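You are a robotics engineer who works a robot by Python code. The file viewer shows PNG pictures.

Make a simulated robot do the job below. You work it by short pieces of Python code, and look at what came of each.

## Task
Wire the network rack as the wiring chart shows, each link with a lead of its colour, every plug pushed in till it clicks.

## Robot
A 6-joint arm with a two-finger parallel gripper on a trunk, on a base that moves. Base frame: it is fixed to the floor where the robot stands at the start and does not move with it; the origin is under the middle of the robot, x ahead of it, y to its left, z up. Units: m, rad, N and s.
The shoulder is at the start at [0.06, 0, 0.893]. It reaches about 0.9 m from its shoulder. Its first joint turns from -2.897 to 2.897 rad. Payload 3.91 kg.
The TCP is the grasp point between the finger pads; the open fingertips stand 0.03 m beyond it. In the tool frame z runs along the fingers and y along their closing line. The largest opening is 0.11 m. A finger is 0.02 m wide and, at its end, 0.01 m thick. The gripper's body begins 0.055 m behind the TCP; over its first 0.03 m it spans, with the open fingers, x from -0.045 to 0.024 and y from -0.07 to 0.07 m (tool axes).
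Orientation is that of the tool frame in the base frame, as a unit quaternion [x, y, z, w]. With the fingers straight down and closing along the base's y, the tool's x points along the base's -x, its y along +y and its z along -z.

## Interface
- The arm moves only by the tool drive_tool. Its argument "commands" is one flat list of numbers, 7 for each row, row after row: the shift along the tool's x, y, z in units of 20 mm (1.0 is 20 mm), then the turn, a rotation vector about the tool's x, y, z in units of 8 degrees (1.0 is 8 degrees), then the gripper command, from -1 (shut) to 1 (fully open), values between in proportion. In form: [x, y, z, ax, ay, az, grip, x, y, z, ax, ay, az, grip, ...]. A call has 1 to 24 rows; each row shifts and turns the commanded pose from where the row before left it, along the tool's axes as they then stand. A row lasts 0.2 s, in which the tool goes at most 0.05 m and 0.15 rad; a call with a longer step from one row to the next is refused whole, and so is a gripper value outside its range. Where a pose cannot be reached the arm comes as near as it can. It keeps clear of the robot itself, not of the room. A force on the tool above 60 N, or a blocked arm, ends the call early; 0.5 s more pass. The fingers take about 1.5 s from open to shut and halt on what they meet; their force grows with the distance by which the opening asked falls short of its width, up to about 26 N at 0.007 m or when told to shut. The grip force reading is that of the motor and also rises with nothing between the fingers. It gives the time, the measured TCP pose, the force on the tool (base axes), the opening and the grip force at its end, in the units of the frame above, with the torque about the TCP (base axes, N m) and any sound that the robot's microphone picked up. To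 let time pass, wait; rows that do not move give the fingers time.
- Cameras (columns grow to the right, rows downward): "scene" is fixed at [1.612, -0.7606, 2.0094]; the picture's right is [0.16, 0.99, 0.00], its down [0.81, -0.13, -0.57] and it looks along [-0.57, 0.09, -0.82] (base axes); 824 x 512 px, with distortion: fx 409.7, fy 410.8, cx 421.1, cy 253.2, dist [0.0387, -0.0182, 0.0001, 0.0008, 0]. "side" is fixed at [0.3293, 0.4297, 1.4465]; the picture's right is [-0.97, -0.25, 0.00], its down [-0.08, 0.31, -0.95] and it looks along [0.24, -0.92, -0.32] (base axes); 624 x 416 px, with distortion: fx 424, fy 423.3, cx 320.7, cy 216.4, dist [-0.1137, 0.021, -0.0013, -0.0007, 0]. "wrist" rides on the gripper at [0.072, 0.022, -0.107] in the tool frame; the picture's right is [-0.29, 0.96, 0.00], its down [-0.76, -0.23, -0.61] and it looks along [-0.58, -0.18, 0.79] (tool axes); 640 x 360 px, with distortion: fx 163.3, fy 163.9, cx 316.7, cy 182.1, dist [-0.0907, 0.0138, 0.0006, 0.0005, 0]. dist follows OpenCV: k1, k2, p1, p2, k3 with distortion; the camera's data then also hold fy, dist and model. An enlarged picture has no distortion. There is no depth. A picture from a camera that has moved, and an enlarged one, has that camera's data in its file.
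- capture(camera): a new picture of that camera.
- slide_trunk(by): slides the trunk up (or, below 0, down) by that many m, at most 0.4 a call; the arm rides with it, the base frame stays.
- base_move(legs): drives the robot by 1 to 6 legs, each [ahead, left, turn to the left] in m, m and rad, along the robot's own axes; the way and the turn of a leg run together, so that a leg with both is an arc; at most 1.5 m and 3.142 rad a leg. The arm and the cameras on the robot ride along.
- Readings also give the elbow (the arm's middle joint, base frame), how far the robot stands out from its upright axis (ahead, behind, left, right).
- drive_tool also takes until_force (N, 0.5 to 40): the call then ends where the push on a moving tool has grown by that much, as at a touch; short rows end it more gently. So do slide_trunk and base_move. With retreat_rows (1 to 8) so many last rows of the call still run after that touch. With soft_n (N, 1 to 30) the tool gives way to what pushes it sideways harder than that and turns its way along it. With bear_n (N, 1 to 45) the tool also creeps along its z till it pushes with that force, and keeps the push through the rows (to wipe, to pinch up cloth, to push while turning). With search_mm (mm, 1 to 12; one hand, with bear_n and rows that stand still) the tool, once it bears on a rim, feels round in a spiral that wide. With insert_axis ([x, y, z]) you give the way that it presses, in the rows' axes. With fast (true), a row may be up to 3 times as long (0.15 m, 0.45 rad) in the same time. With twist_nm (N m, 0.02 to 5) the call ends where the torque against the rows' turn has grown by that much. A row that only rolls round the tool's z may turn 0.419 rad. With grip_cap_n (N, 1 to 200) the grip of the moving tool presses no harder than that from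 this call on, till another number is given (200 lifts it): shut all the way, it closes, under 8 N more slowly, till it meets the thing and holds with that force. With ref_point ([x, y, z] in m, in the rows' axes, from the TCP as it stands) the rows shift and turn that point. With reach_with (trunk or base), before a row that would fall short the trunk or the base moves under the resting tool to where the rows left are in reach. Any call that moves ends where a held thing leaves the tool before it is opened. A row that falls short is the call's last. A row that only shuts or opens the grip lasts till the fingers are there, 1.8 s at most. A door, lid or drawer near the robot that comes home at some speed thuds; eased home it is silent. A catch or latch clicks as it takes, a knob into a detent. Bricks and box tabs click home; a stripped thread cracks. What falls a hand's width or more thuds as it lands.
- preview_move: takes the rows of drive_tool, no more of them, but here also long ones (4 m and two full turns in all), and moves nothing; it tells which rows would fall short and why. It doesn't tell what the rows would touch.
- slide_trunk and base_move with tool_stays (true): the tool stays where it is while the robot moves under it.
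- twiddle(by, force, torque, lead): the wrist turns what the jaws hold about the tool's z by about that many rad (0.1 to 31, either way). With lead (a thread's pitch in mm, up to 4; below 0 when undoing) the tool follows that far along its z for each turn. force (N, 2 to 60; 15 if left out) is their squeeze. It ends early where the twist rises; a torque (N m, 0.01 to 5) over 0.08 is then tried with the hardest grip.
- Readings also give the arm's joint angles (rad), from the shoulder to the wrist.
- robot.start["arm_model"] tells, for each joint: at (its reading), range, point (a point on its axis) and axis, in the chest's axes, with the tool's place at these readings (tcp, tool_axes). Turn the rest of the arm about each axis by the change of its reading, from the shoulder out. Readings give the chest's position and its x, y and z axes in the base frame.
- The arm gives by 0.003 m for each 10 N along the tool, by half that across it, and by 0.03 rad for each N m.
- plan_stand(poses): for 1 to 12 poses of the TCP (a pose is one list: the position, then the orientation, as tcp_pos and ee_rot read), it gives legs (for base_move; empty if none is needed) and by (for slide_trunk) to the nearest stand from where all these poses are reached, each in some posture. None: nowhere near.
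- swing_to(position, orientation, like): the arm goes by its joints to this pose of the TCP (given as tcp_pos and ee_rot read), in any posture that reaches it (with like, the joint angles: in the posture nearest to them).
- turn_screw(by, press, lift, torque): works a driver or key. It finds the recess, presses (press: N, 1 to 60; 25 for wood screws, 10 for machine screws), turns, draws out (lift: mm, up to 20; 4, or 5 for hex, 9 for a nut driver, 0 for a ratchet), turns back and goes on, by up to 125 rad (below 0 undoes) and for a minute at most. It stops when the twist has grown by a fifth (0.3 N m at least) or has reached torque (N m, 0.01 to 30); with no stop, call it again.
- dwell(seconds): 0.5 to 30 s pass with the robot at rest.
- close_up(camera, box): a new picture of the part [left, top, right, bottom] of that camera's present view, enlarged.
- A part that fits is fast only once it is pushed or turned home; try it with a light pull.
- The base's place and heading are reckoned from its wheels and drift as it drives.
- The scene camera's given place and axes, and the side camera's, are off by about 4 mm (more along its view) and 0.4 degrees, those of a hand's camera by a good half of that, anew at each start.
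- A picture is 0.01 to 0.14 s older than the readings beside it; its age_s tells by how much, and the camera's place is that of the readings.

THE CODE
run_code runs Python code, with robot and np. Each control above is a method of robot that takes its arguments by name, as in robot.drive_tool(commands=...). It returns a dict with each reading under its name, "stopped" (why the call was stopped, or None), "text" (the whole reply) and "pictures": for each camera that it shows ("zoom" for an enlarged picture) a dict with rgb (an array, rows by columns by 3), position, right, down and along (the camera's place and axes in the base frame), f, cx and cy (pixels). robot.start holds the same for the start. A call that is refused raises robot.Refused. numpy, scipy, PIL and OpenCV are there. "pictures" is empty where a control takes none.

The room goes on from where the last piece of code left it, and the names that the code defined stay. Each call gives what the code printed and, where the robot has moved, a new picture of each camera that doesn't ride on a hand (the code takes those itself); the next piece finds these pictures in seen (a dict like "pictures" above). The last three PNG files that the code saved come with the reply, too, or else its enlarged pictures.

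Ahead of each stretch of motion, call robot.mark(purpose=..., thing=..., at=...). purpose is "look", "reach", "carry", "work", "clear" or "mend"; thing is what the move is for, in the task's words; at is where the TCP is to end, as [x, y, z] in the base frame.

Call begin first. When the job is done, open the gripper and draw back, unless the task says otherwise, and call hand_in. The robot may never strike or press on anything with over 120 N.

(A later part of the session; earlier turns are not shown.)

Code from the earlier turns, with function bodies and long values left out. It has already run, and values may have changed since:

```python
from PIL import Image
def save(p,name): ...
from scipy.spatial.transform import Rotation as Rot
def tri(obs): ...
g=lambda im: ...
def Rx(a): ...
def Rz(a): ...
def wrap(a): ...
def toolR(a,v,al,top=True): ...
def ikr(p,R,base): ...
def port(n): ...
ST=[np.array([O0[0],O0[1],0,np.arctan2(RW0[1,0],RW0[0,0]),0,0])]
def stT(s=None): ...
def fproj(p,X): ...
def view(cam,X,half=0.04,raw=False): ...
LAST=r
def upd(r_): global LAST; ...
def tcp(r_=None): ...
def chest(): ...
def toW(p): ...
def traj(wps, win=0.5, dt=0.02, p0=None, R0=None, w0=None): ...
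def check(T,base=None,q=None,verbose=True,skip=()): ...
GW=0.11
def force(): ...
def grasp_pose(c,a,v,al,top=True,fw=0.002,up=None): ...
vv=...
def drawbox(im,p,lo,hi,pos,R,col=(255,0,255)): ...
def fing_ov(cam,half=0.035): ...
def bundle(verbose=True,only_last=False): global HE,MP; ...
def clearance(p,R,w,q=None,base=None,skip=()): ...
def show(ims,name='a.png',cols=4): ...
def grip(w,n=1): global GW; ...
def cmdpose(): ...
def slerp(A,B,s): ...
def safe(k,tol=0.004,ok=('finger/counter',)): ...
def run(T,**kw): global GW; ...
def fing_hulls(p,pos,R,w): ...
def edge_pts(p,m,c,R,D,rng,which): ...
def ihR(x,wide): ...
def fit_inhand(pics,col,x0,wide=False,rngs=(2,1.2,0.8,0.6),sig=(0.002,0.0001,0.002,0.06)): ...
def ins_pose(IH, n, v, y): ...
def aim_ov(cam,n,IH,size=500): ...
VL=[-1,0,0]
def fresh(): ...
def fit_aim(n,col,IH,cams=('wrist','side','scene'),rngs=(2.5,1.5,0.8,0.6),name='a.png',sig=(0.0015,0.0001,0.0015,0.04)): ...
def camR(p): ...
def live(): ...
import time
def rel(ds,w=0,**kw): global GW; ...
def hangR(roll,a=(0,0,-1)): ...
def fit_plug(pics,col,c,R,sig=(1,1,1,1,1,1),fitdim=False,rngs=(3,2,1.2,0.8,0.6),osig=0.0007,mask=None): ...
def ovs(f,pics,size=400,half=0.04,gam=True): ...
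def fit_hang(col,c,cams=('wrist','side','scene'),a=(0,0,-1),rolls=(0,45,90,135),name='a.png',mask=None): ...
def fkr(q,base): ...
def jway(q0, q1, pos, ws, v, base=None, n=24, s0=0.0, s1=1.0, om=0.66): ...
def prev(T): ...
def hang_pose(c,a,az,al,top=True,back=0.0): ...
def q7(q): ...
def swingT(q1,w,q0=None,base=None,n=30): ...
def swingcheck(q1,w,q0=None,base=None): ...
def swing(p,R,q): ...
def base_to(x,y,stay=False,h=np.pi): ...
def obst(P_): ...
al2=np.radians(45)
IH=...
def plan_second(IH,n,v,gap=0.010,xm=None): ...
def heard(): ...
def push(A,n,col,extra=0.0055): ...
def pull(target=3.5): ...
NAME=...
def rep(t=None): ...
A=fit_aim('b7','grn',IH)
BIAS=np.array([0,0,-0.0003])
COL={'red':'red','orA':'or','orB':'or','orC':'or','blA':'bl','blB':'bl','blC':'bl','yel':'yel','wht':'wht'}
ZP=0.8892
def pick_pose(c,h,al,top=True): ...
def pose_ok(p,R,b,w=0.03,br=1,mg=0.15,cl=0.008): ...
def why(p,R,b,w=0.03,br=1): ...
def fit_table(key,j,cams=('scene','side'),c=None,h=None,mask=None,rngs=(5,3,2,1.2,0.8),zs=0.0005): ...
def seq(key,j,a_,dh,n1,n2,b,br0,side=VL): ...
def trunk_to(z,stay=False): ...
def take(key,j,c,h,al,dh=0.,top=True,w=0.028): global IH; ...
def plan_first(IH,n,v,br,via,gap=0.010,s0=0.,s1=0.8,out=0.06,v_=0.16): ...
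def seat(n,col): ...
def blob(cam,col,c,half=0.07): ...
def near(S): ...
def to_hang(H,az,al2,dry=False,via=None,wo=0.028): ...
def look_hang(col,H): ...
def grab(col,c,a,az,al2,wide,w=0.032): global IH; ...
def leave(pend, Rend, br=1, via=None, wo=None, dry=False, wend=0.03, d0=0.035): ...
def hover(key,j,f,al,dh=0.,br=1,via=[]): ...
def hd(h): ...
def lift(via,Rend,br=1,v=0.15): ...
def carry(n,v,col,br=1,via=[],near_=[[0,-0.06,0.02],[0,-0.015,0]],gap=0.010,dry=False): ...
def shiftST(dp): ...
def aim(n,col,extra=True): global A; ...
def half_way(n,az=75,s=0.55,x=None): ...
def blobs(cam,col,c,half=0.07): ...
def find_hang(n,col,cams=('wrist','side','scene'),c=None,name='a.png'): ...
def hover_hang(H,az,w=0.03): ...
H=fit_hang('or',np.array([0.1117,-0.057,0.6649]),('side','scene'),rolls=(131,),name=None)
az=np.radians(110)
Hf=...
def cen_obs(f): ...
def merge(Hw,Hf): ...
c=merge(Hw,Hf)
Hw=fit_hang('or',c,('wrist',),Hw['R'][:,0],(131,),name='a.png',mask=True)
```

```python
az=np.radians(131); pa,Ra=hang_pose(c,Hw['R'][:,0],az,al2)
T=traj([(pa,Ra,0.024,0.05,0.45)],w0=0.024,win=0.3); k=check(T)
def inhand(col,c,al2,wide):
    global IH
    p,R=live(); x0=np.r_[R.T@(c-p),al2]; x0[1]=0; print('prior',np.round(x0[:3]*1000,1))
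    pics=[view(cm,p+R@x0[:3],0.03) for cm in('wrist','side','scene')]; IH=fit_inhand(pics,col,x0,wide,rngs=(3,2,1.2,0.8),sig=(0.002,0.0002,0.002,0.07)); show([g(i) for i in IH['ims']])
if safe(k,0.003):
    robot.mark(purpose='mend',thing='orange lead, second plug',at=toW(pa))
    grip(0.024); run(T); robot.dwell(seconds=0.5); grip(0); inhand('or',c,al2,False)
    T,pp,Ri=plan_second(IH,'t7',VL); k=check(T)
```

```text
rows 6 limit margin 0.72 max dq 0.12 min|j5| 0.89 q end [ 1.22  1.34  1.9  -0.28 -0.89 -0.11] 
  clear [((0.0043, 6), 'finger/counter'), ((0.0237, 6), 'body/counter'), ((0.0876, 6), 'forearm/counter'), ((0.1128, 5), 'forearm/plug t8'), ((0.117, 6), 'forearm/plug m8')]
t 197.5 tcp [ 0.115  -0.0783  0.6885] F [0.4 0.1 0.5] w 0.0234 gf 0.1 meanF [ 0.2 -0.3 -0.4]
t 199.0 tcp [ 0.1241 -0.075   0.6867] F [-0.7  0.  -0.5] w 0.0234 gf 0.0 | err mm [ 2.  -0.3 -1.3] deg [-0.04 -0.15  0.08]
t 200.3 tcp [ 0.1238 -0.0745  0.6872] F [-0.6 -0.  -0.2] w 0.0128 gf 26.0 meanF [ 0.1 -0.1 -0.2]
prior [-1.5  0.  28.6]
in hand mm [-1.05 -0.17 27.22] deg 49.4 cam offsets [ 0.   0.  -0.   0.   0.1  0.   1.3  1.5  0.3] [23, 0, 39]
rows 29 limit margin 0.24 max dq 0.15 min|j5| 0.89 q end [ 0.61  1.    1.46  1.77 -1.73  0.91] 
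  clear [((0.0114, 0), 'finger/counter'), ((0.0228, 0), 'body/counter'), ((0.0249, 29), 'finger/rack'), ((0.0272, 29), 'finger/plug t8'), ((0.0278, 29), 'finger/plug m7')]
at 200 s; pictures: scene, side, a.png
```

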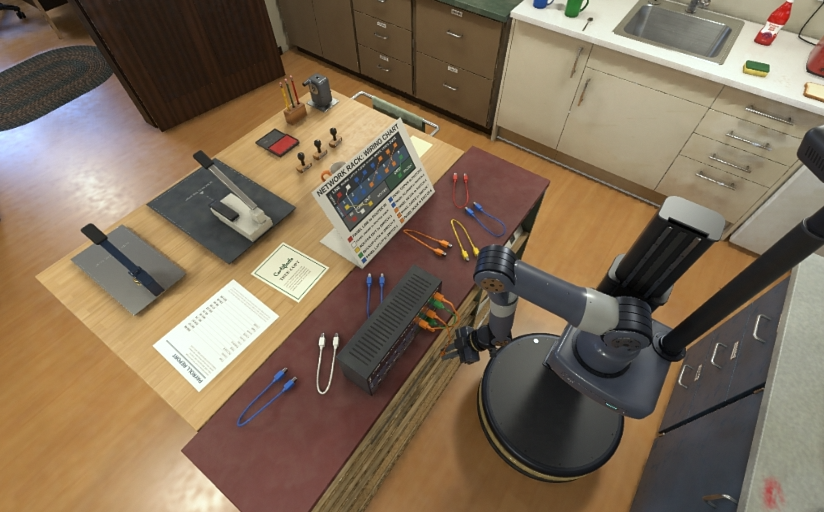

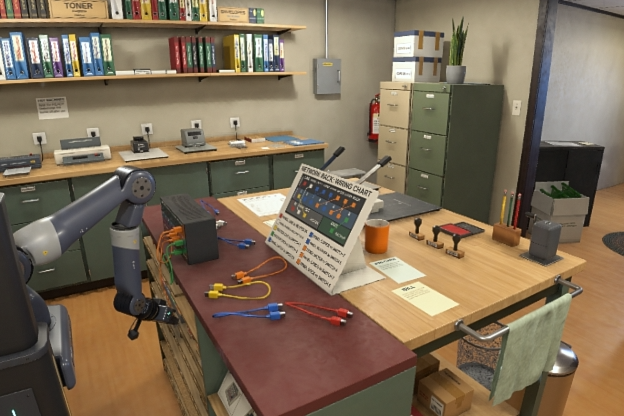

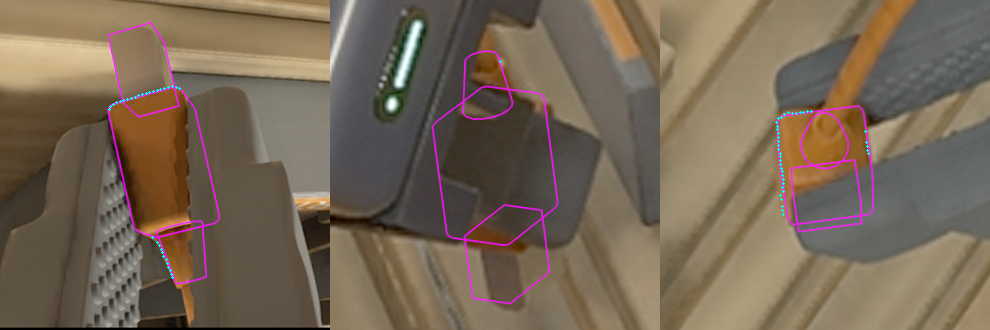

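```python
def push(A,n,col,extra=0.0055):
    p0,R0=tcp(); e=A['tip']-BIAS; gap=-e[1]-0.001; adv=max(0,gap-0.003)
    rv=np.cross(A['R'][:,0],[0,1,0]); ang_=np.linalg.norm(rv); rv=rv if ang_>0.012 else rv*0
    m=max(2,int(np.ceil(max(adv/0.004,np.hypot(e[0],e[2])/0.002,np.linalg.norm(rv)/0.02)))); tot=gap-adv+0.0145+extra; k=int(np.ceil(tot/0.002))
    tip=p0+R0@(A['x'][:3]+ihR(A['x'],A['wide'])[:,0]*0.0251); T=[(p0,R0,0)]
    for s in np.arange(1,m+1)/m:
        D=Rot.from_rotvec(rv*s).as_matrix(); T.append((tip+s*np.array([-e[0],adv,-e[2]])+D@(p0-tip),D@R0,0))
    p1,R1,_=T[-1]; T+=[(p1+[0,tot*s,0],R1,0) for s in np.arange(1,k+1)/k]
    robot.mark(purpose='work',thing='push the plug into '+NAME[n],at=toW(T[-1][0]-[0,extra,0]))
    run(T,until_force=24)
    return any('snap' in l or 'click' in l for l in heard())
IH['x'][3]=np.radians(47)
T,pp,Ri=plan_second(IH,'t7',VL); k=check(T)
if safe(k):
    robot.mark(purpose='carry',thing='orange lead, second plug to PANEL CARDS',at=toW(pp+[0,0.023,0]))
    run(T); aim('t7','or')
```

```text
rows 29 limit margin 0.27 max dq 0.14 min|j5| 0.89 q end [ 0.6   0.99  1.49  1.74 -1.7   0.92] 
  clear [((0.0114, 0), 'finger/counter'), ((0.0228, 0), 'body/counter'), ((0.0251, 29), 'finger/rack'), ((0.0269, 29), 'finger/plug t8'), ((0.0278, 29), 'finger/plug m7')]
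t 206.8 tcp [ 0.0769 -0.0554  0.9932] F [-0.2 -0.3 -0.4] w 0.0128 gf 26.3 | err mm [ 2.7 -2.5  1.8] deg [ 0.27  0.22 -0.15]
aim: tip-port mm [  3.3 -11.3   1.1] nose dir [0.005 1.    0.006] wide dir [-1.     0.005  0.003] | in hand [-1.1 -0.2 26.9] 47.0 | tool corr [ 0.1  1.  -0.5] [ 0.24 -0.01 -0.08] ['t6', 't7'] [20, 62, 36]
at 207 s; pictures: scene, side, a.png, b.png
```

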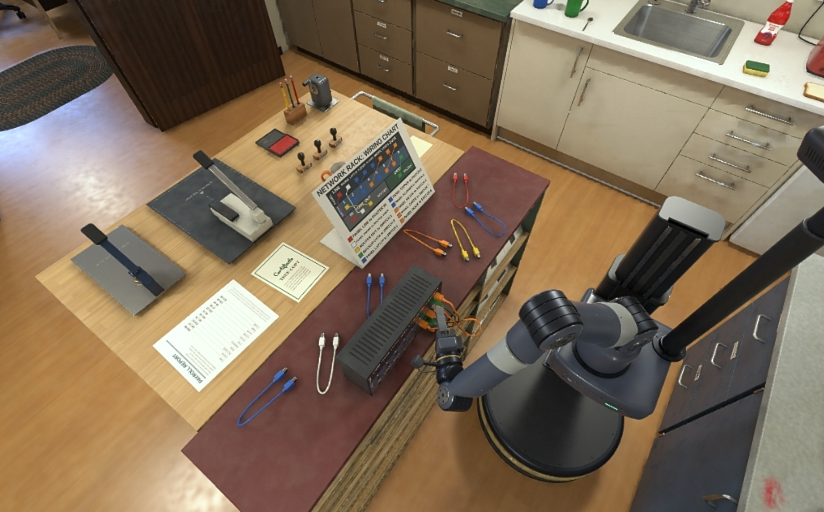

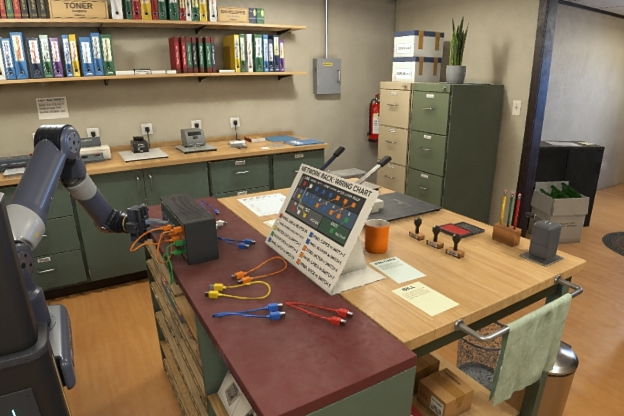

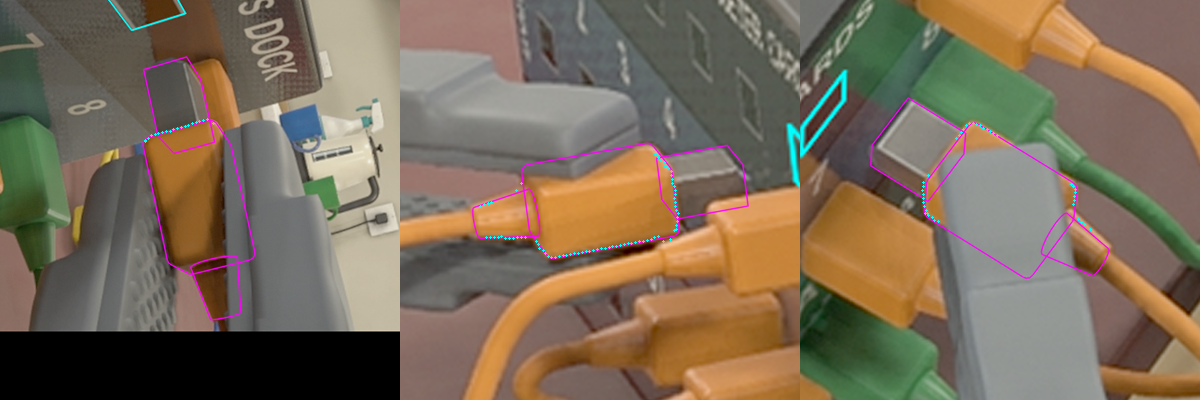

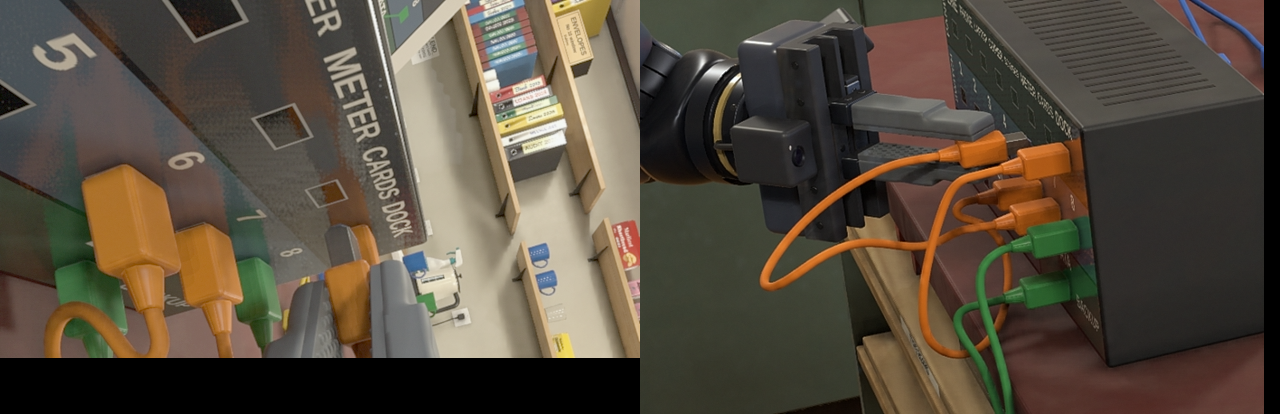

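```python
seat('t7','or')
fb=[fit_table('blB',j) for j in(0,1)]
for a_,dh in[(45,0),(45,-8),(50,0),(50,-8),(55,0)]:
    p,R=pick_pose(fb[0]['c'],fb[0]['h']+np.radians(dh),np.radians(a_))
    print(a_,dh,why(p,R,chest()),'|',why(p,R,(0.27,-0.45,np.pi,1.05)))
save(view('scene',[0.1,-0.06,0.93],0.12),'b.png')
```

```text
t 210.1 tcp [ 0.0699 -0.0326  0.9914] F [  2. -17.  -0.] w 0.0128 gf 26.6 | err mm [-1.9 -7.3 -0.8] deg [ 0.08 -0.05 -0.78]
   > heard: snap
t 210.9 tcp [ 0.07   -0.0329  0.9921] F [-1.2  3.1  2. ] w 0.0128 gf 25.9 meanF [-1.2  2.3  2.6]
aim: tip-port mm [-0.7 13.1  0.3] nose dir [-0.004  1.     0.005] wide dir [-1.    -0.004  0.01 ] | in hand [-1.9 -0.2 28.5] 46.6 | tool corr [ 1.4  0.6 -0.4] [ 0.11  0.38 -0.13] ['t5', 't6'] [21, 21, 20]
SEATED t7 PANEL CARDS
blB 0 ('scene', 'side') [0.1047 0.2294 0.8893] heading 35.7 rms 0.13 [101, 71]
blB 1 ('scene', 'side') [0.1279 0.1971 0.8893] heading 35.8 rms 0.14 [101, 70]
45 0 [ 1.06  1.41  0.32  2.34 -1.39  1.61] m0.28 forearm/rack -0.003 | [ 1.18  1.21  0.74  2.28 -1.14  1.69] m0.58 forearm/rack 0.001
45 -8 far | [ 1.18  1.28  0.58  2.32 -1.3   1.72] m0.54 forearm/rack 0.006
50 0 [ 1.08  1.4   0.3   2.44 -1.4   1.56] m0.26 forearm/rack 0.010 | [ 1.21  1.2   0.72  2.39 -1.15  1.61] m0.47 forearm/rack 0.016
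50 -8 far | [ 1.2   1.27  0.57  2.42 -1.29  1.66] m0.45 forearm/rack 0.019
55 0 [ 1.1   1.4   0.26  2.53 -1.41  1.51] m0.23 forearm/rack 0.021 | [ 1.23  1.2   0.69  2.5  -1.16  1.52] m0.37 body/rack 0.024
at 211 s; pictures: scene, side, a.png, b.png
```

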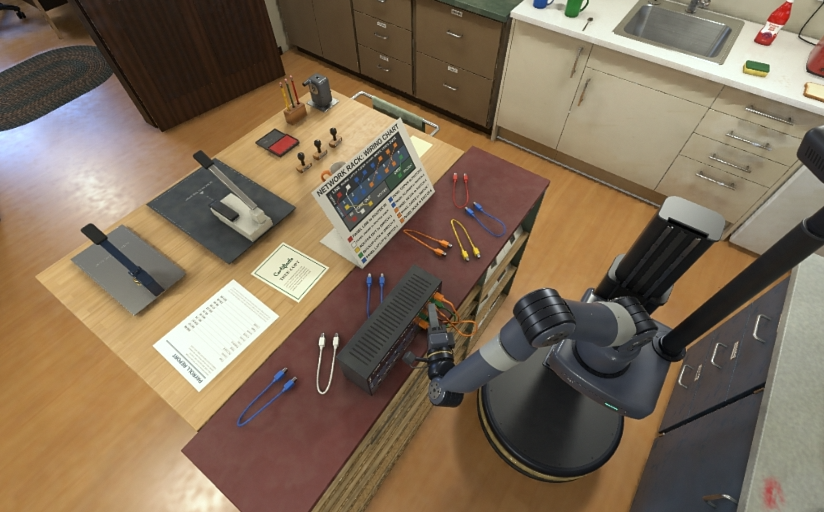

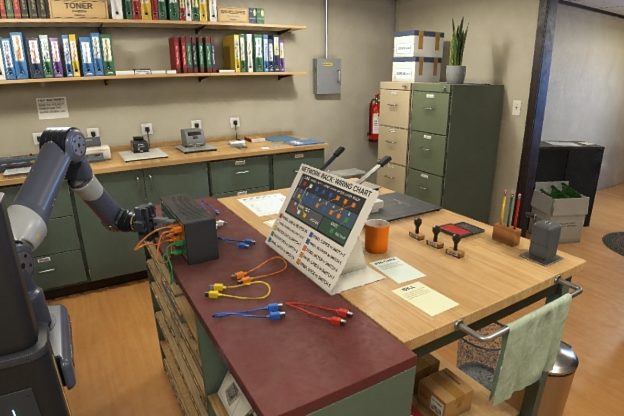

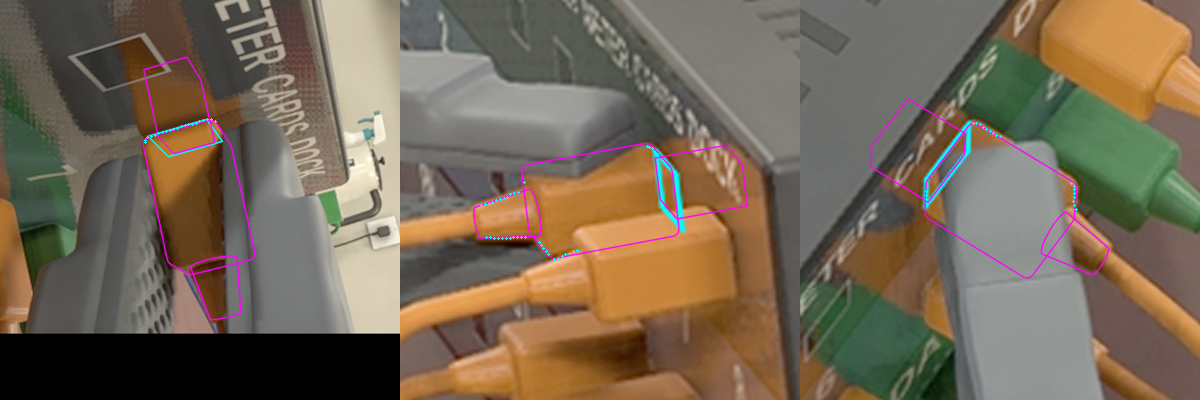

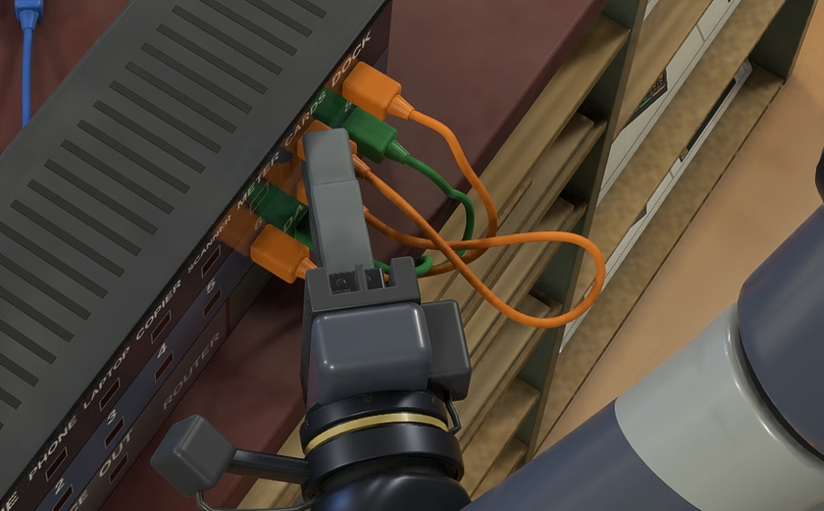

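```python
al=np.radians(52); pg,Rg=pick_pose(fb[0]['c'],fb[0]['h'],al); print(why(pg,Rg,chest()),why(pg+[0,0,0.04],Rg,chest()))
def leave_hover(f,al,via,dh=0.,br=1,dry=False,thing='next lead, first plug'):
    p0,R0=live(); b=chest(); wo=LAST['gripper_width']+0.014; back=p0-R0[:,2]*0.035+[0,-0.02,0]; pg,Rg=pick_pose(f['c'],f['h']+dh,al); e=pg+[0,0,0.04]
    qb=near(ikr(back,R0,b)); S=ikr(np.array(via[-1]),Rg,b)
    if not S: print('far'); return False
    W=jway(qb,S[br],[back]+via,(wo,0.028),0.2,om=0.7)
    T=traj([(p0-R0[:,2]*0.018,R0,wo,0.05),(back,R0,wo,0.12)]+W+[(e,Rg,0.028,0.13)],w0=wo,win=0.4); k=check(T)
    if dry or not safe(k,0.002,ok=('finger/rack',)): print('not run'); return False
    robot.mark(purpose='clear',thing='seated plug',at=toW(back)); grip(wo); robot.mark(purpose='reach',thing=thing,at=toW(pg)); run(T); return not LAST['stopped']
leave_hover(fb[0],al,[[0.04,-0.06,1.07],[0.07,0.08,1.09],[0.085,0.2,1.04]],dry=True)
```

```text
[ 1.09  1.4   0.28  2.47 -1.4   1.54] m0.25 forearm/rack 0.015 [ 1.09  1.36  0.25  2.48 -1.46  1.49] m0.22 body/rack 0.021
rows 23 limit margin 0.22 max dq 0.12 min|j5| 1.46 q end [ 1.09  1.36  0.25  2.48 -1.46  1.49] 
  clear [((0.0028, 0), 'finger/rack'), ((0.005, 0), 'finger/plug t7'), ((0.0103, 0), 'finger/plug m6'), ((0.0153, 2), 'finger/plug m7'), ((0.021, 23), 'body/rack')]
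not run
at 211 s; pictures: none, as the robot has not moved
```

```python
if leave_hover(fb[0],al,[[0.04,-0.06,1.07],[0.07,0.08,1.09],[0.085,0.2,1.04]],thing='blue lead, first plug'):
    take('blB',0,fb[0]['c'],fb[0]['h'],al)
save(view('side',[0.06,0.1,0.96],0.16),'b.png')
```

```text
rows 23 limit margin 0.22 max dq 0.12 min|j5| 1.46 q end [ 1.09  1.36  0.25  2.48 -1.46  1.49] 
  clear [((0.0028, 0), 'finger/rack'), ((0.005, 0), 'finger/plug t7'), ((0.0103, 0), 'finger/plug m6'), ((0.0153, 2), 'finger/plug m7'), ((0.021, 23), 'body/rack')]
t 211.9 tcp [ 0.0709 -0.0331  0.9932] F [-0.2 -0.5  0. ] w 0.0268 gf 0.0 meanF [-0.1  0.6  0.2]
t 217.5 tcp [0.0937 0.2142 0.9482] F [-0.7  0.  -0.4] w 0.0278 gf 0.1 | err mm [ 2.4 -5.5 -4.2] deg [-0.28  0.06 -0.43]
blB 0 ('wrist',) [0.098  0.2253 0.8892] heading 37.3 rms 0.13 [96]
rows 6 limit margin 0.30 max dq 0.02 min|j5| 1.37 q end [ 1.08  1.38  0.34  2.47 -1.37  1.54] 
  clear [((0.0009, 6), 'finger/counter'), ((0.0142, 6), 'forearm/rack'), ((0.0147, 0), 'body/rack'), ((0.0432, 6), 'finger/chart'), ((0.0457, 6), 'body/counter')]
t 219.5 tcp [0.0851 0.2172 0.9156] F [-0.5  0.9  0.6] w 0.0278 gf 0.0 | err mm [0.1 1.9 3.6] deg [ 0.26 -0.05 -0.26]
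t 220.1 tcp [0.0852 0.2174 0.9155] F [ 0.9 -0.3 -0.2] w 0.0133 gf 25.4 meanF [-0.3  0.2 -0.3]
prior [-2.9  0.  28.8]
in hand mm [-3.44 -0.06 29.24] deg 52.0 cam offsets [-0.1  0.   0.   1.3  5.9 -1.5  0.   0.   0. ] [20, 40, 0]
at 220 s; pictures: scene, side, a.png, b.png
```

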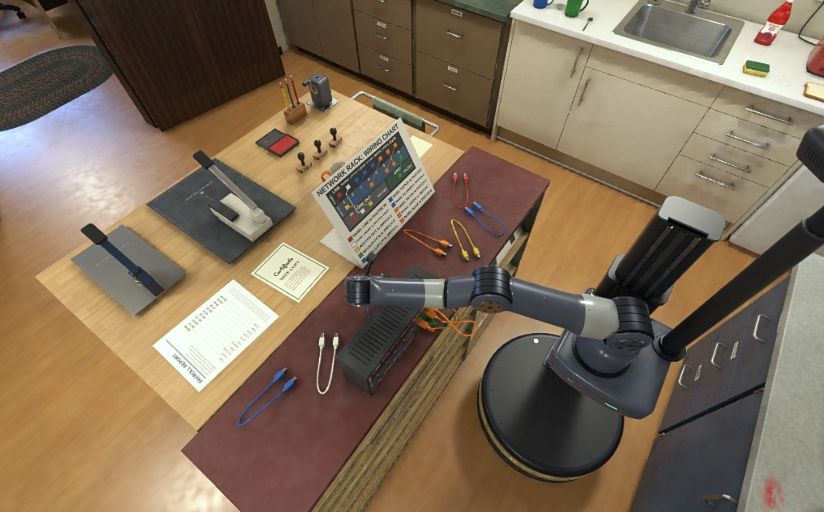

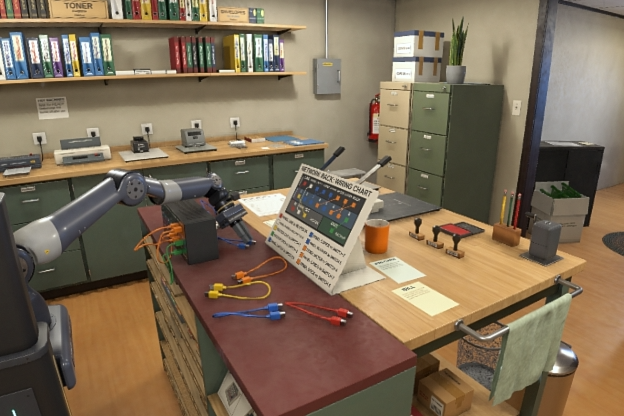

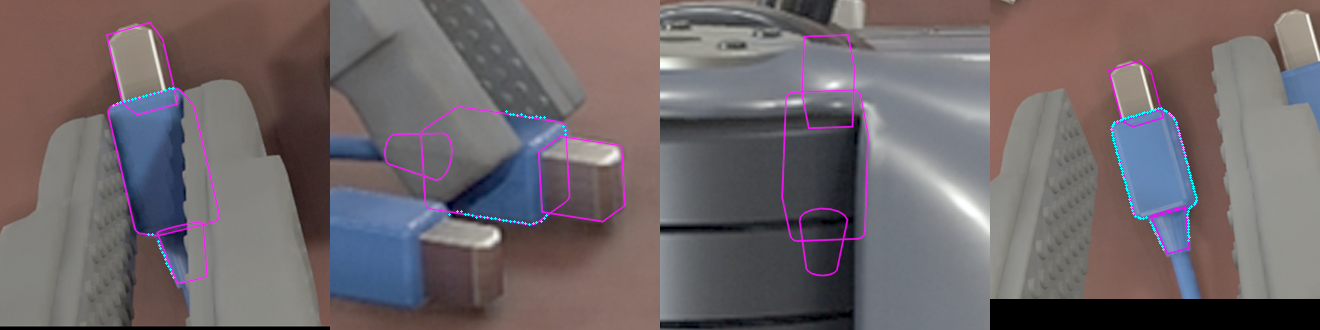

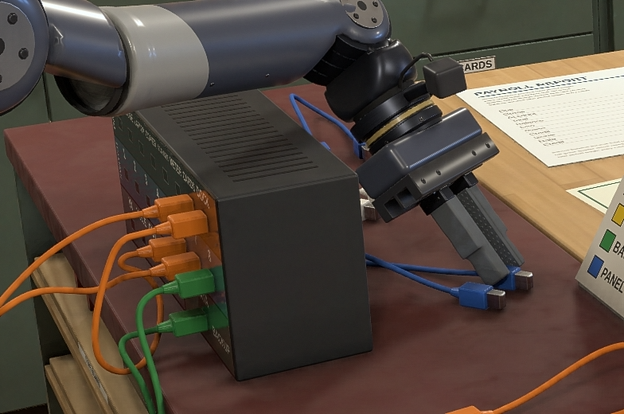

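```python
print(np.array(ST))
p0,R0=live(); vv=view('wrist',[0.12,0.1,1.0],0.08); save(vv,'b.png')
pp,Ri=ins_pose(IH,'m5',VL,-0.0126); print(why(pp,Ri,chest(),0.013))
def lift(via,Rend,br=1,v=0.15,dry=False):
    p0,R0=live(); b=chest(); st=p0+[0,0,0.04]; S=ikr(np.array(via[-1]),Rend,b)
    if not S: print('far'); return False
    W=jway(near(ikr(st,R0,b)),S[br],[st]+via,(0,0),v,om=0.68,n=16)
    T=traj([(st,R0,0,0.1)]+W,win=0.5); k=check(T)
    if dry or not safe(k): print('not run'); return False
    run(T); return not LAST['stopped']
def Rmid(h,roll,a_): return toolR(hd(h),Rz(np.radians(h))@Rx(-np.radians(roll))@np.array([0,0,1.]),np.radians(a_))
lift([[0.10,0.18,1.12],[0.10,0.15,1.25],[0.08,0.10,1.37]],Rmid(90,50,52),dry=True)
```

```text
[[ 1.1776 -0.7164 -0.0008  2.405   0.     -0.0003]
 [ 1.1771 -0.7139 -0.0017  2.4103  0.0001  0.0003]
 [ 1.1771 -0.7139 -0.0017  2.4103  0.0001  0.0003]
 [ 1.1777 -0.7137 -0.002   2.4117 -0.0002  0.0001]
 [ 1.1777 -0.7137 -0.002   2.4117 -0.0002  0.0001]
 [ 1.1763 -0.7175 -0.0019  2.4008 -0.     -0.0001]]
Traceback (most recent call last):
  File "code79", line 2, in <module>
    p0,R0=live(); vv=view('wrist',[0.12,0.1,1.0],0.08); save(vv,'b.png')
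                     ~~~~^^^^^^^^^^^^^^^^^^^^^^^^^^^^^
  File "code18", line 70, in view
    z=zoom(cam,[int(round(v)) for v in b]); o=tocam(z,cam); o['raw']=z; return o
  File "code2", line 4, in zoom
    r=robot.close_up(camera=cam,box=list(box)); p=r['pictures']['zoom']
Refused: 2733 is not a number from 0 to 640
at 220 s; pictures: none, as the robot has not moved
```

```python
def fixST(c_meas,c_true,dyaw):
    R,t=stT(); Xw=R@np.asarray(c_meas)+t; ST[-1][3]+=dyaw; R,t=stT(); d=Xw-(R@np.asarray(c_true)+t); ST[-1][:2]+=d[:2]
def aim(n,col,extra=True):
    global A
    live(); A=fit_aim(n,col,IH,rngs=(7,4,2,1))
    big=np.linalg.norm(A['dp'])>0.002; shiftST(A['dp']*(1 if big else 0.5))
    live(); A=fit_aim(n,col,IH,rngs=(3,1.5,0.8))
    if extra: show([g(A['pv']['rgb']),view('side',port(n)+[0,-0.05,-0.03],0.1)['rgb']],'b.png',2)
def take(key,j,c,h,al,dh=0.,top=True,w=0.028):
    global IH
    zr=tcp()[0][2]; p0,R0=live(); fw=fit_table(key,j,('wrist',),np.r_[c[:2],ZP],h,mask=True,rngs=(10,7,4,2,1,0.8),zs=1e-6)
    if fw['n'][0]<35 or fw['rms']>0.3: show(ovs(fw,fw['pics'],500,0.06)); print('poor fit'); return None
    ov=ovs(fw,fw['pics'],330); dy=wrap(fw['h']-h); print('drift mm',np.round((fw['c']-c)*1000,1),'deg %.1f'%np.degrees(dy))
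    fixST(fw['c'],np.r_[c[:2],ZP],dy*0.8); p0,R0=live(); c=np.r_[c[:2],ZP]
    pg,Rg=pick_pose(c,h+dy*0.2+dh,al,top); pg[2]+=0.0003+(p0[2]-zr)/2
    T=traj([(pg+[0,0,0.012],Rg,w,0.06),(pg,Rg,w,0.025)],win=0.3); k=check(T)
    if not safe(k): print('unsafe'); return None
    run(T,until_force=6); grip(0); p,R=live(); x0=np.r_[R.T@(c-p),al*(1 if top else -1)]; x0[1]=0; print('prior',np.round(x0[:3]*1000,1))
    pics=[view(cm,p+R@x0[:3],0.03) for cm in('wrist','side','scene')]; IH=fit_inhand(pics,COL[key],x0,False,rngs=(3,2,1.2,0.8),sig=(0.001,0.0001,0.001,0.02))
    show([g(i) for i in IH['ims']]+ov); return IH
fixST([0.098,0.2253,ZP],fb[0]['c'],0.022); print(ST[-1],chest())
pp,Ri=ins_pose(IH,'m5',VL,-0.0126); print(why(pp,Ri,chest(),0.013))
def lift(via,Rend,br=1,v=0.15,dry=False):
    p0,R0=live(); b=chest(); st=p0+[0,0,0.04]; S=ikr(np.array(via[-1]),Rend,b)
    if not S: print('far'); return False
    W=jway(near(ikr(st,R0,b)),S[br],[st]+via,(0,0),v,om=0.68,n=16)
    T=traj([(st,R0,0,0.1)]+W,win=0.5); k=check(T)
    if dry or not safe(k): print('not run'); return False
    run(T); return not LAST['stopped']
def Rmid(h,roll,a_): return toolR(hd(h),Rz(np.radians(h))@Rx(-np.radians(roll))@np.array([0,0,1.]),np.radians(a_))
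lift([[0.10,0.18,1.12],[0.10,0.15,1.25],[0.08,0.10,1.37]],Rmid(90,50,52),dry=True)
```

```text
[ 1.1818 -0.7139 -0.0019  2.4228 -0.     -0.0001] (np.float64(0.36420269501874086), np.float64(-0.4575758833753765), np.float64(3.1296987254927595), np.float64(1.0508661281203926))
[ 0.56  1.24  1.08  1.8  -1.82  0.78] m0.19 finger/rack 0.002
rows 21 limit margin 0.05 max dq 0.10 min|j5| 1.38 q end [ 0.88  0.88  0.09  2.08 -1.78 -0.11] 
  clear [((0.0026, 0), 'finger/counter'), ((0.016, 0), 'forearm/rack'), ((0.0217, 3), 'body/rack'), ((0.0372, 0), 'finger/chart'), ((0.0471, 0), 'body/counter')]
not run
at 220 s; pictures: none, as the robot has not moved
```

```python
def carry(n,v,col,br=1,via=[],near_=[[0,-0.06,0.02],[0,-0.015,0]],gap=0.010,dry=False,up=0.0,sp=0.17):
    b=chest(); p0,R0=live(); pp,Ri=ins_pose(IH,n,v,-0.0251-gap); pp=pp+BIAS; mid=pp+near_[0]; S=ikr(mid,Ri,b); st=p0+[0,0,up]
    W=jway(near(ikr(st,R0,b)),S[br],[st]+via+[mid],(0,0),sp,om=0.68,n=30)
    T=traj(([(st,R0,0,0.1)] if up else [])+W+[(pp+d,Ri,0,0.08) for d in near_[1:]]+[(pp,Ri,0,0.05)],win=0.5); k=check(T)
    if dry or not safe(k,0.003): print('not run'); return False
    robot.mark(purpose='carry',thing='plug to '+NAME[n],at=toW(pp+[0,0.023,0])); run(T)
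    if LAST['stopped']: return False
    aim(n,col); return True
carry('m5',VL,'bl',via=[[0.10,0.18,1.12],[0.10,0.13,1.26],[0.08,0.05,1.37],[0.02,-0.12,1.37],[0.0,-0.13,1.15]],up=0.05,dry=True)
```

```text
rows 43 limit margin 0.13 max dq 0.09 min|j5| 1.38 q end [ 0.52  1.22  1.13  1.84 -1.83  0.82] 
  clear [((0.0026, 0), 'finger/counter'), ((0.016, 0), 'forearm/rack'), ((0.0165, 43), 'body/counter'), ((0.0225, 3), 'body/rack'), ((0.024, 43), 'finger/rack')]
not run
at 220 s; pictures: none, as the robot has not moved
```

```python
carry('m5',VL,'bl',via=[[0.10,0.18,1.12],[0.10,0.13,1.26],[0.08,0.05,1.375],[0.02,-0.12,1.375],[0.0,-0.13,1.15]],up=0.05)
```

```text
rows 43 limit margin 0.13 max dq 0.09 min|j5| 1.38 q end [ 0.52  1.22  1.13  1.84 -1.83  0.82] 
  clear [((0.0026, 0), 'finger/counter'), ((0.016, 0), 'forearm/rack'), ((0.0165, 43), 'body/counter'), ((0.0225, 3), 'body/rack'), ((0.024, 43), 'finger/rack')]
t 230.3 tcp [-0.0053 -0.0511  0.9506] F [-0.4 -0.3 -0.7] w 0.0132 gf 26.5 | err mm [ 0.9 -0.7  3.3] deg [-0.15  0.1   0.23]
aim: tip-port mm [  3.5 -11.    2. ] nose dir [-0.023  1.     0.009] wide dir [-1.    -0.023  0.002] | in hand [-3.8 -0.1 30.1] 53.2 | tool corr [ 0.8 -4.  -0.1] [ 0.56 -0.05 -0.03] [] [20, 45, 47]
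aim: tip-port mm [  3.6 -11.    1.8] nose dir [-0.021  1.     0.002] wide dir [-1.    -0.021 -0.001] | in hand [-3.4 -0.1 29.4] 52.7 | tool corr [ 1.   0.2 -0. ] [ 0.16 -0.21  0.29] ['m3', 't4', 'm4', 't5', 'm5', 't6'] [19, 44, 44]
at 233 s; pictures: scene, side, a.png, b.png
```

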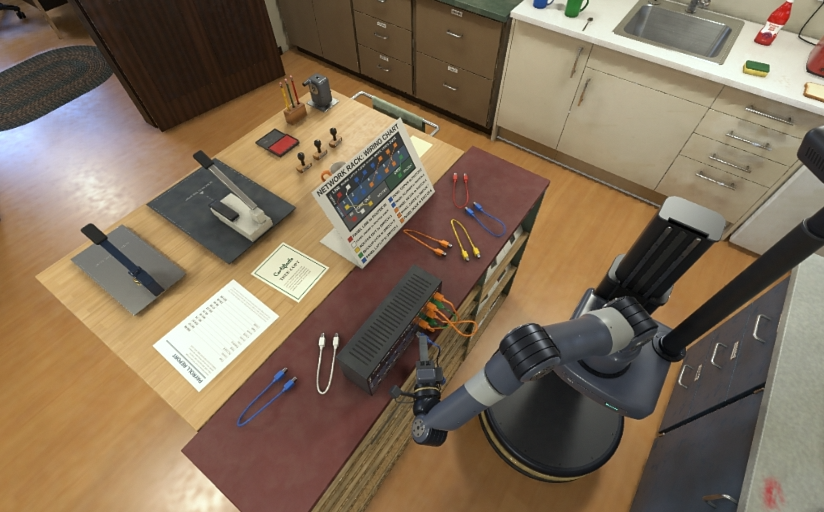

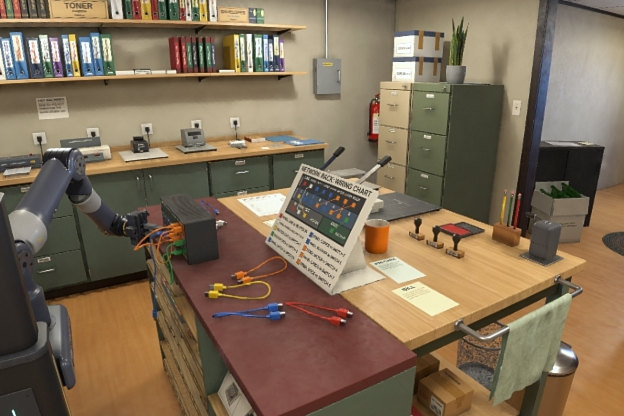

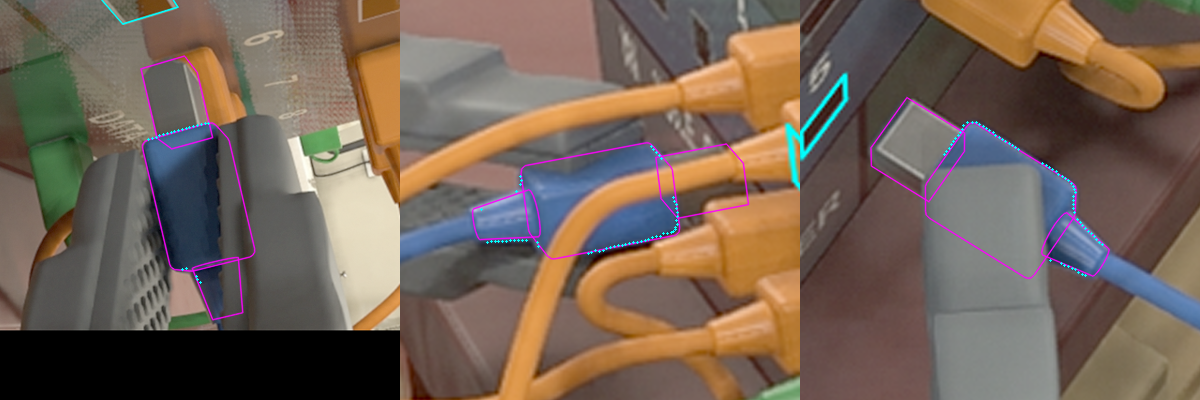

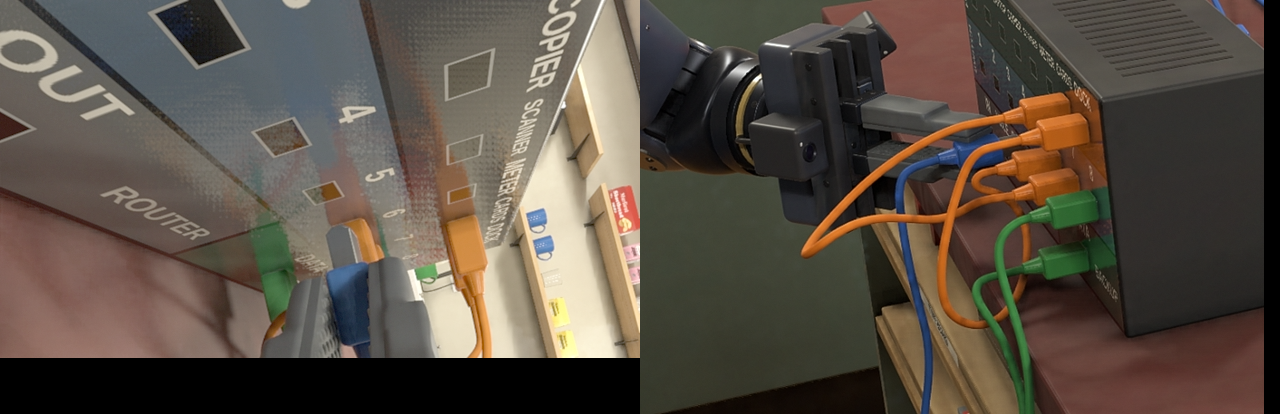

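```python
if seat('m5','bl'):
    time.sleep(1.0); live(); H=find_hang('m5','bl',name='b.png')
    if H: print(tri(cen_obs(H)))
```

```text
t 236.7 tcp [-0.0101 -0.0289  0.9482] F [  0.7 -15.6   0.3] w 0.0132 gf 26.0 | err mm [-2.6 -7.6  1. ] deg [-0.03 -0.29 -0.5 ]
   > heard: snap
t 237.6 tcp [-0.0085 -0.0295  0.9472] F [-1.8  7.6  2.4] w 0.0132 gf 25.9 meanF [-1.2  7.4  2.6]
aim: tip-port mm [ 0.5 13.  -0.1] nose dir [0.001 1.    0.004] wide dir [-1.     0.001 -0.001] | in hand [-3.6 -0.1 29.7] 52.3 | tool corr [ 0.7  1.4 -0.7] [ 0.12 -0.07 -0.1 ] ['t3', 'm3', 't4', 'b3'] [16, 6, 33]
SEATED m5 SWITCH 5
not found
at 239 s; pictures: scene, side, a.png, b.png
```

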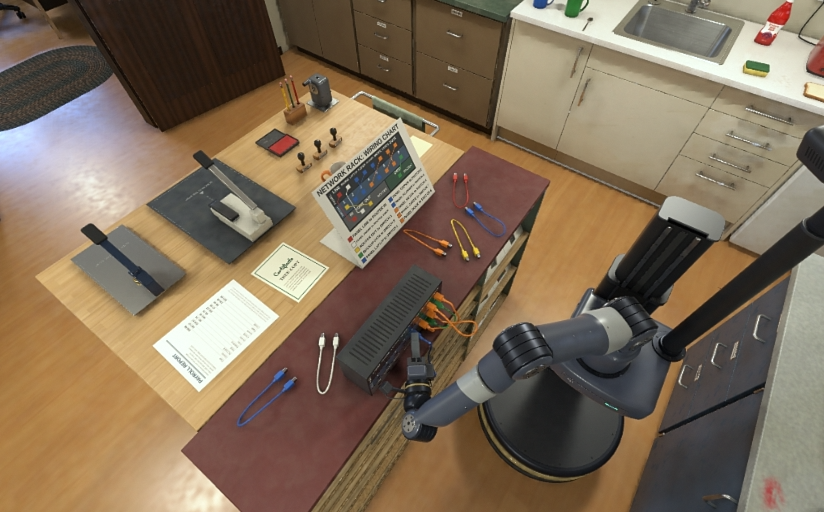

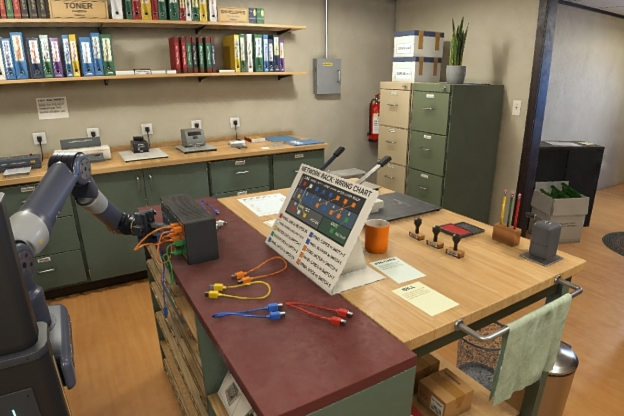

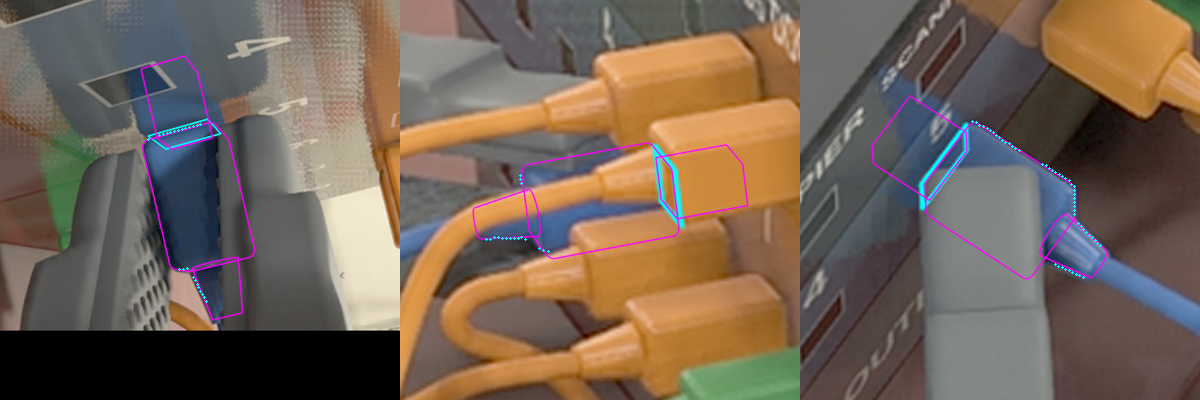

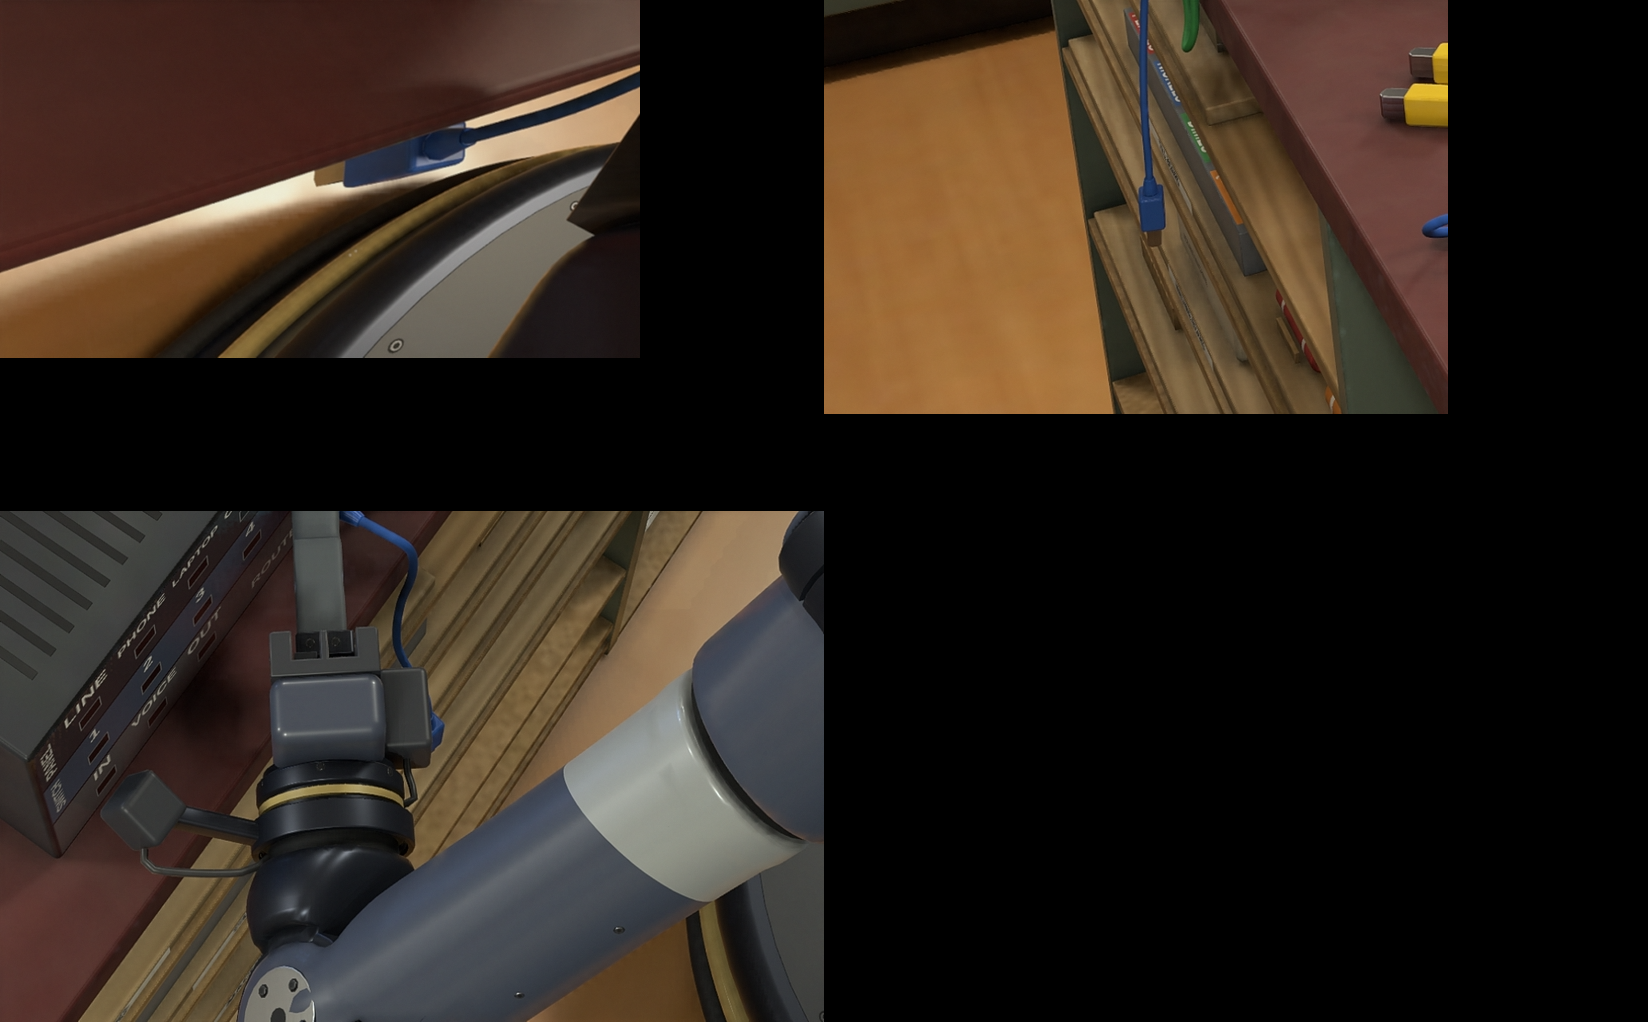

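```python
def pull(target=3.5):
    F=force()[1]; d=(target-F)/2.6*0.001; rel([[0,-d/2,0]]*2+[[0,0,0]]*2)
def settle_hang(n,col,**kw):
    robot.dwell(seconds=0.6); live(); H=find_hang(n,col,**kw)
    if H: H['c']=tri(cen_obs(H))[0]; print('centre',H['c'])
    return H
if half_way('m5',az=90): H=settle_hang('m5','bl')
```

```text
rows 18 limit margin 0.14 max dq 0.11 min|j5| 1.26 q end [ 0.26  1.26  1.84  1.39 -1.26  0.31] 
  clear [((0.0028, 0), 'finger/rack'), ((0.0055, 0), 'finger/plug m5'), ((0.0088, 0), 'body/counter'), ((0.0207, 0), 'cam/rack'), ((0.0265, 0), 'finger/plug m6')]
t 240.2 tcp [-0.0089 -0.031   0.9478] F [0.  0.3 0.1] w 0.0271 gf 0.0 meanF [ 0.5  0.5 -0.4]
t 244.1 tcp [ 0.0058 -0.1835  0.7937] F [ 0.2 -0.9 -0.2] w 0.0399 gf 0.1 | err mm [-3.2 -3.5 -0.4] deg [ 0.3   0.02 -0.93]
['scene', 'side', 'wrist'] [ 0.0366 -0.0669  0.6664]
hang [ 0.0367 -0.0654  0.6681] a [-0.12 -0.02 -0.99] wide az -11 rms 0.243 [100, 103, 119]
hang [ 0.0335 -0.0737  0.6726] a [-0.1   0.06 -0.99] wide az 83 rms 0.363 [82, 66, 109]
centre [ 0.0367 -0.0669  0.6681]
at 245 s; pictures: scene, side, a.png
```

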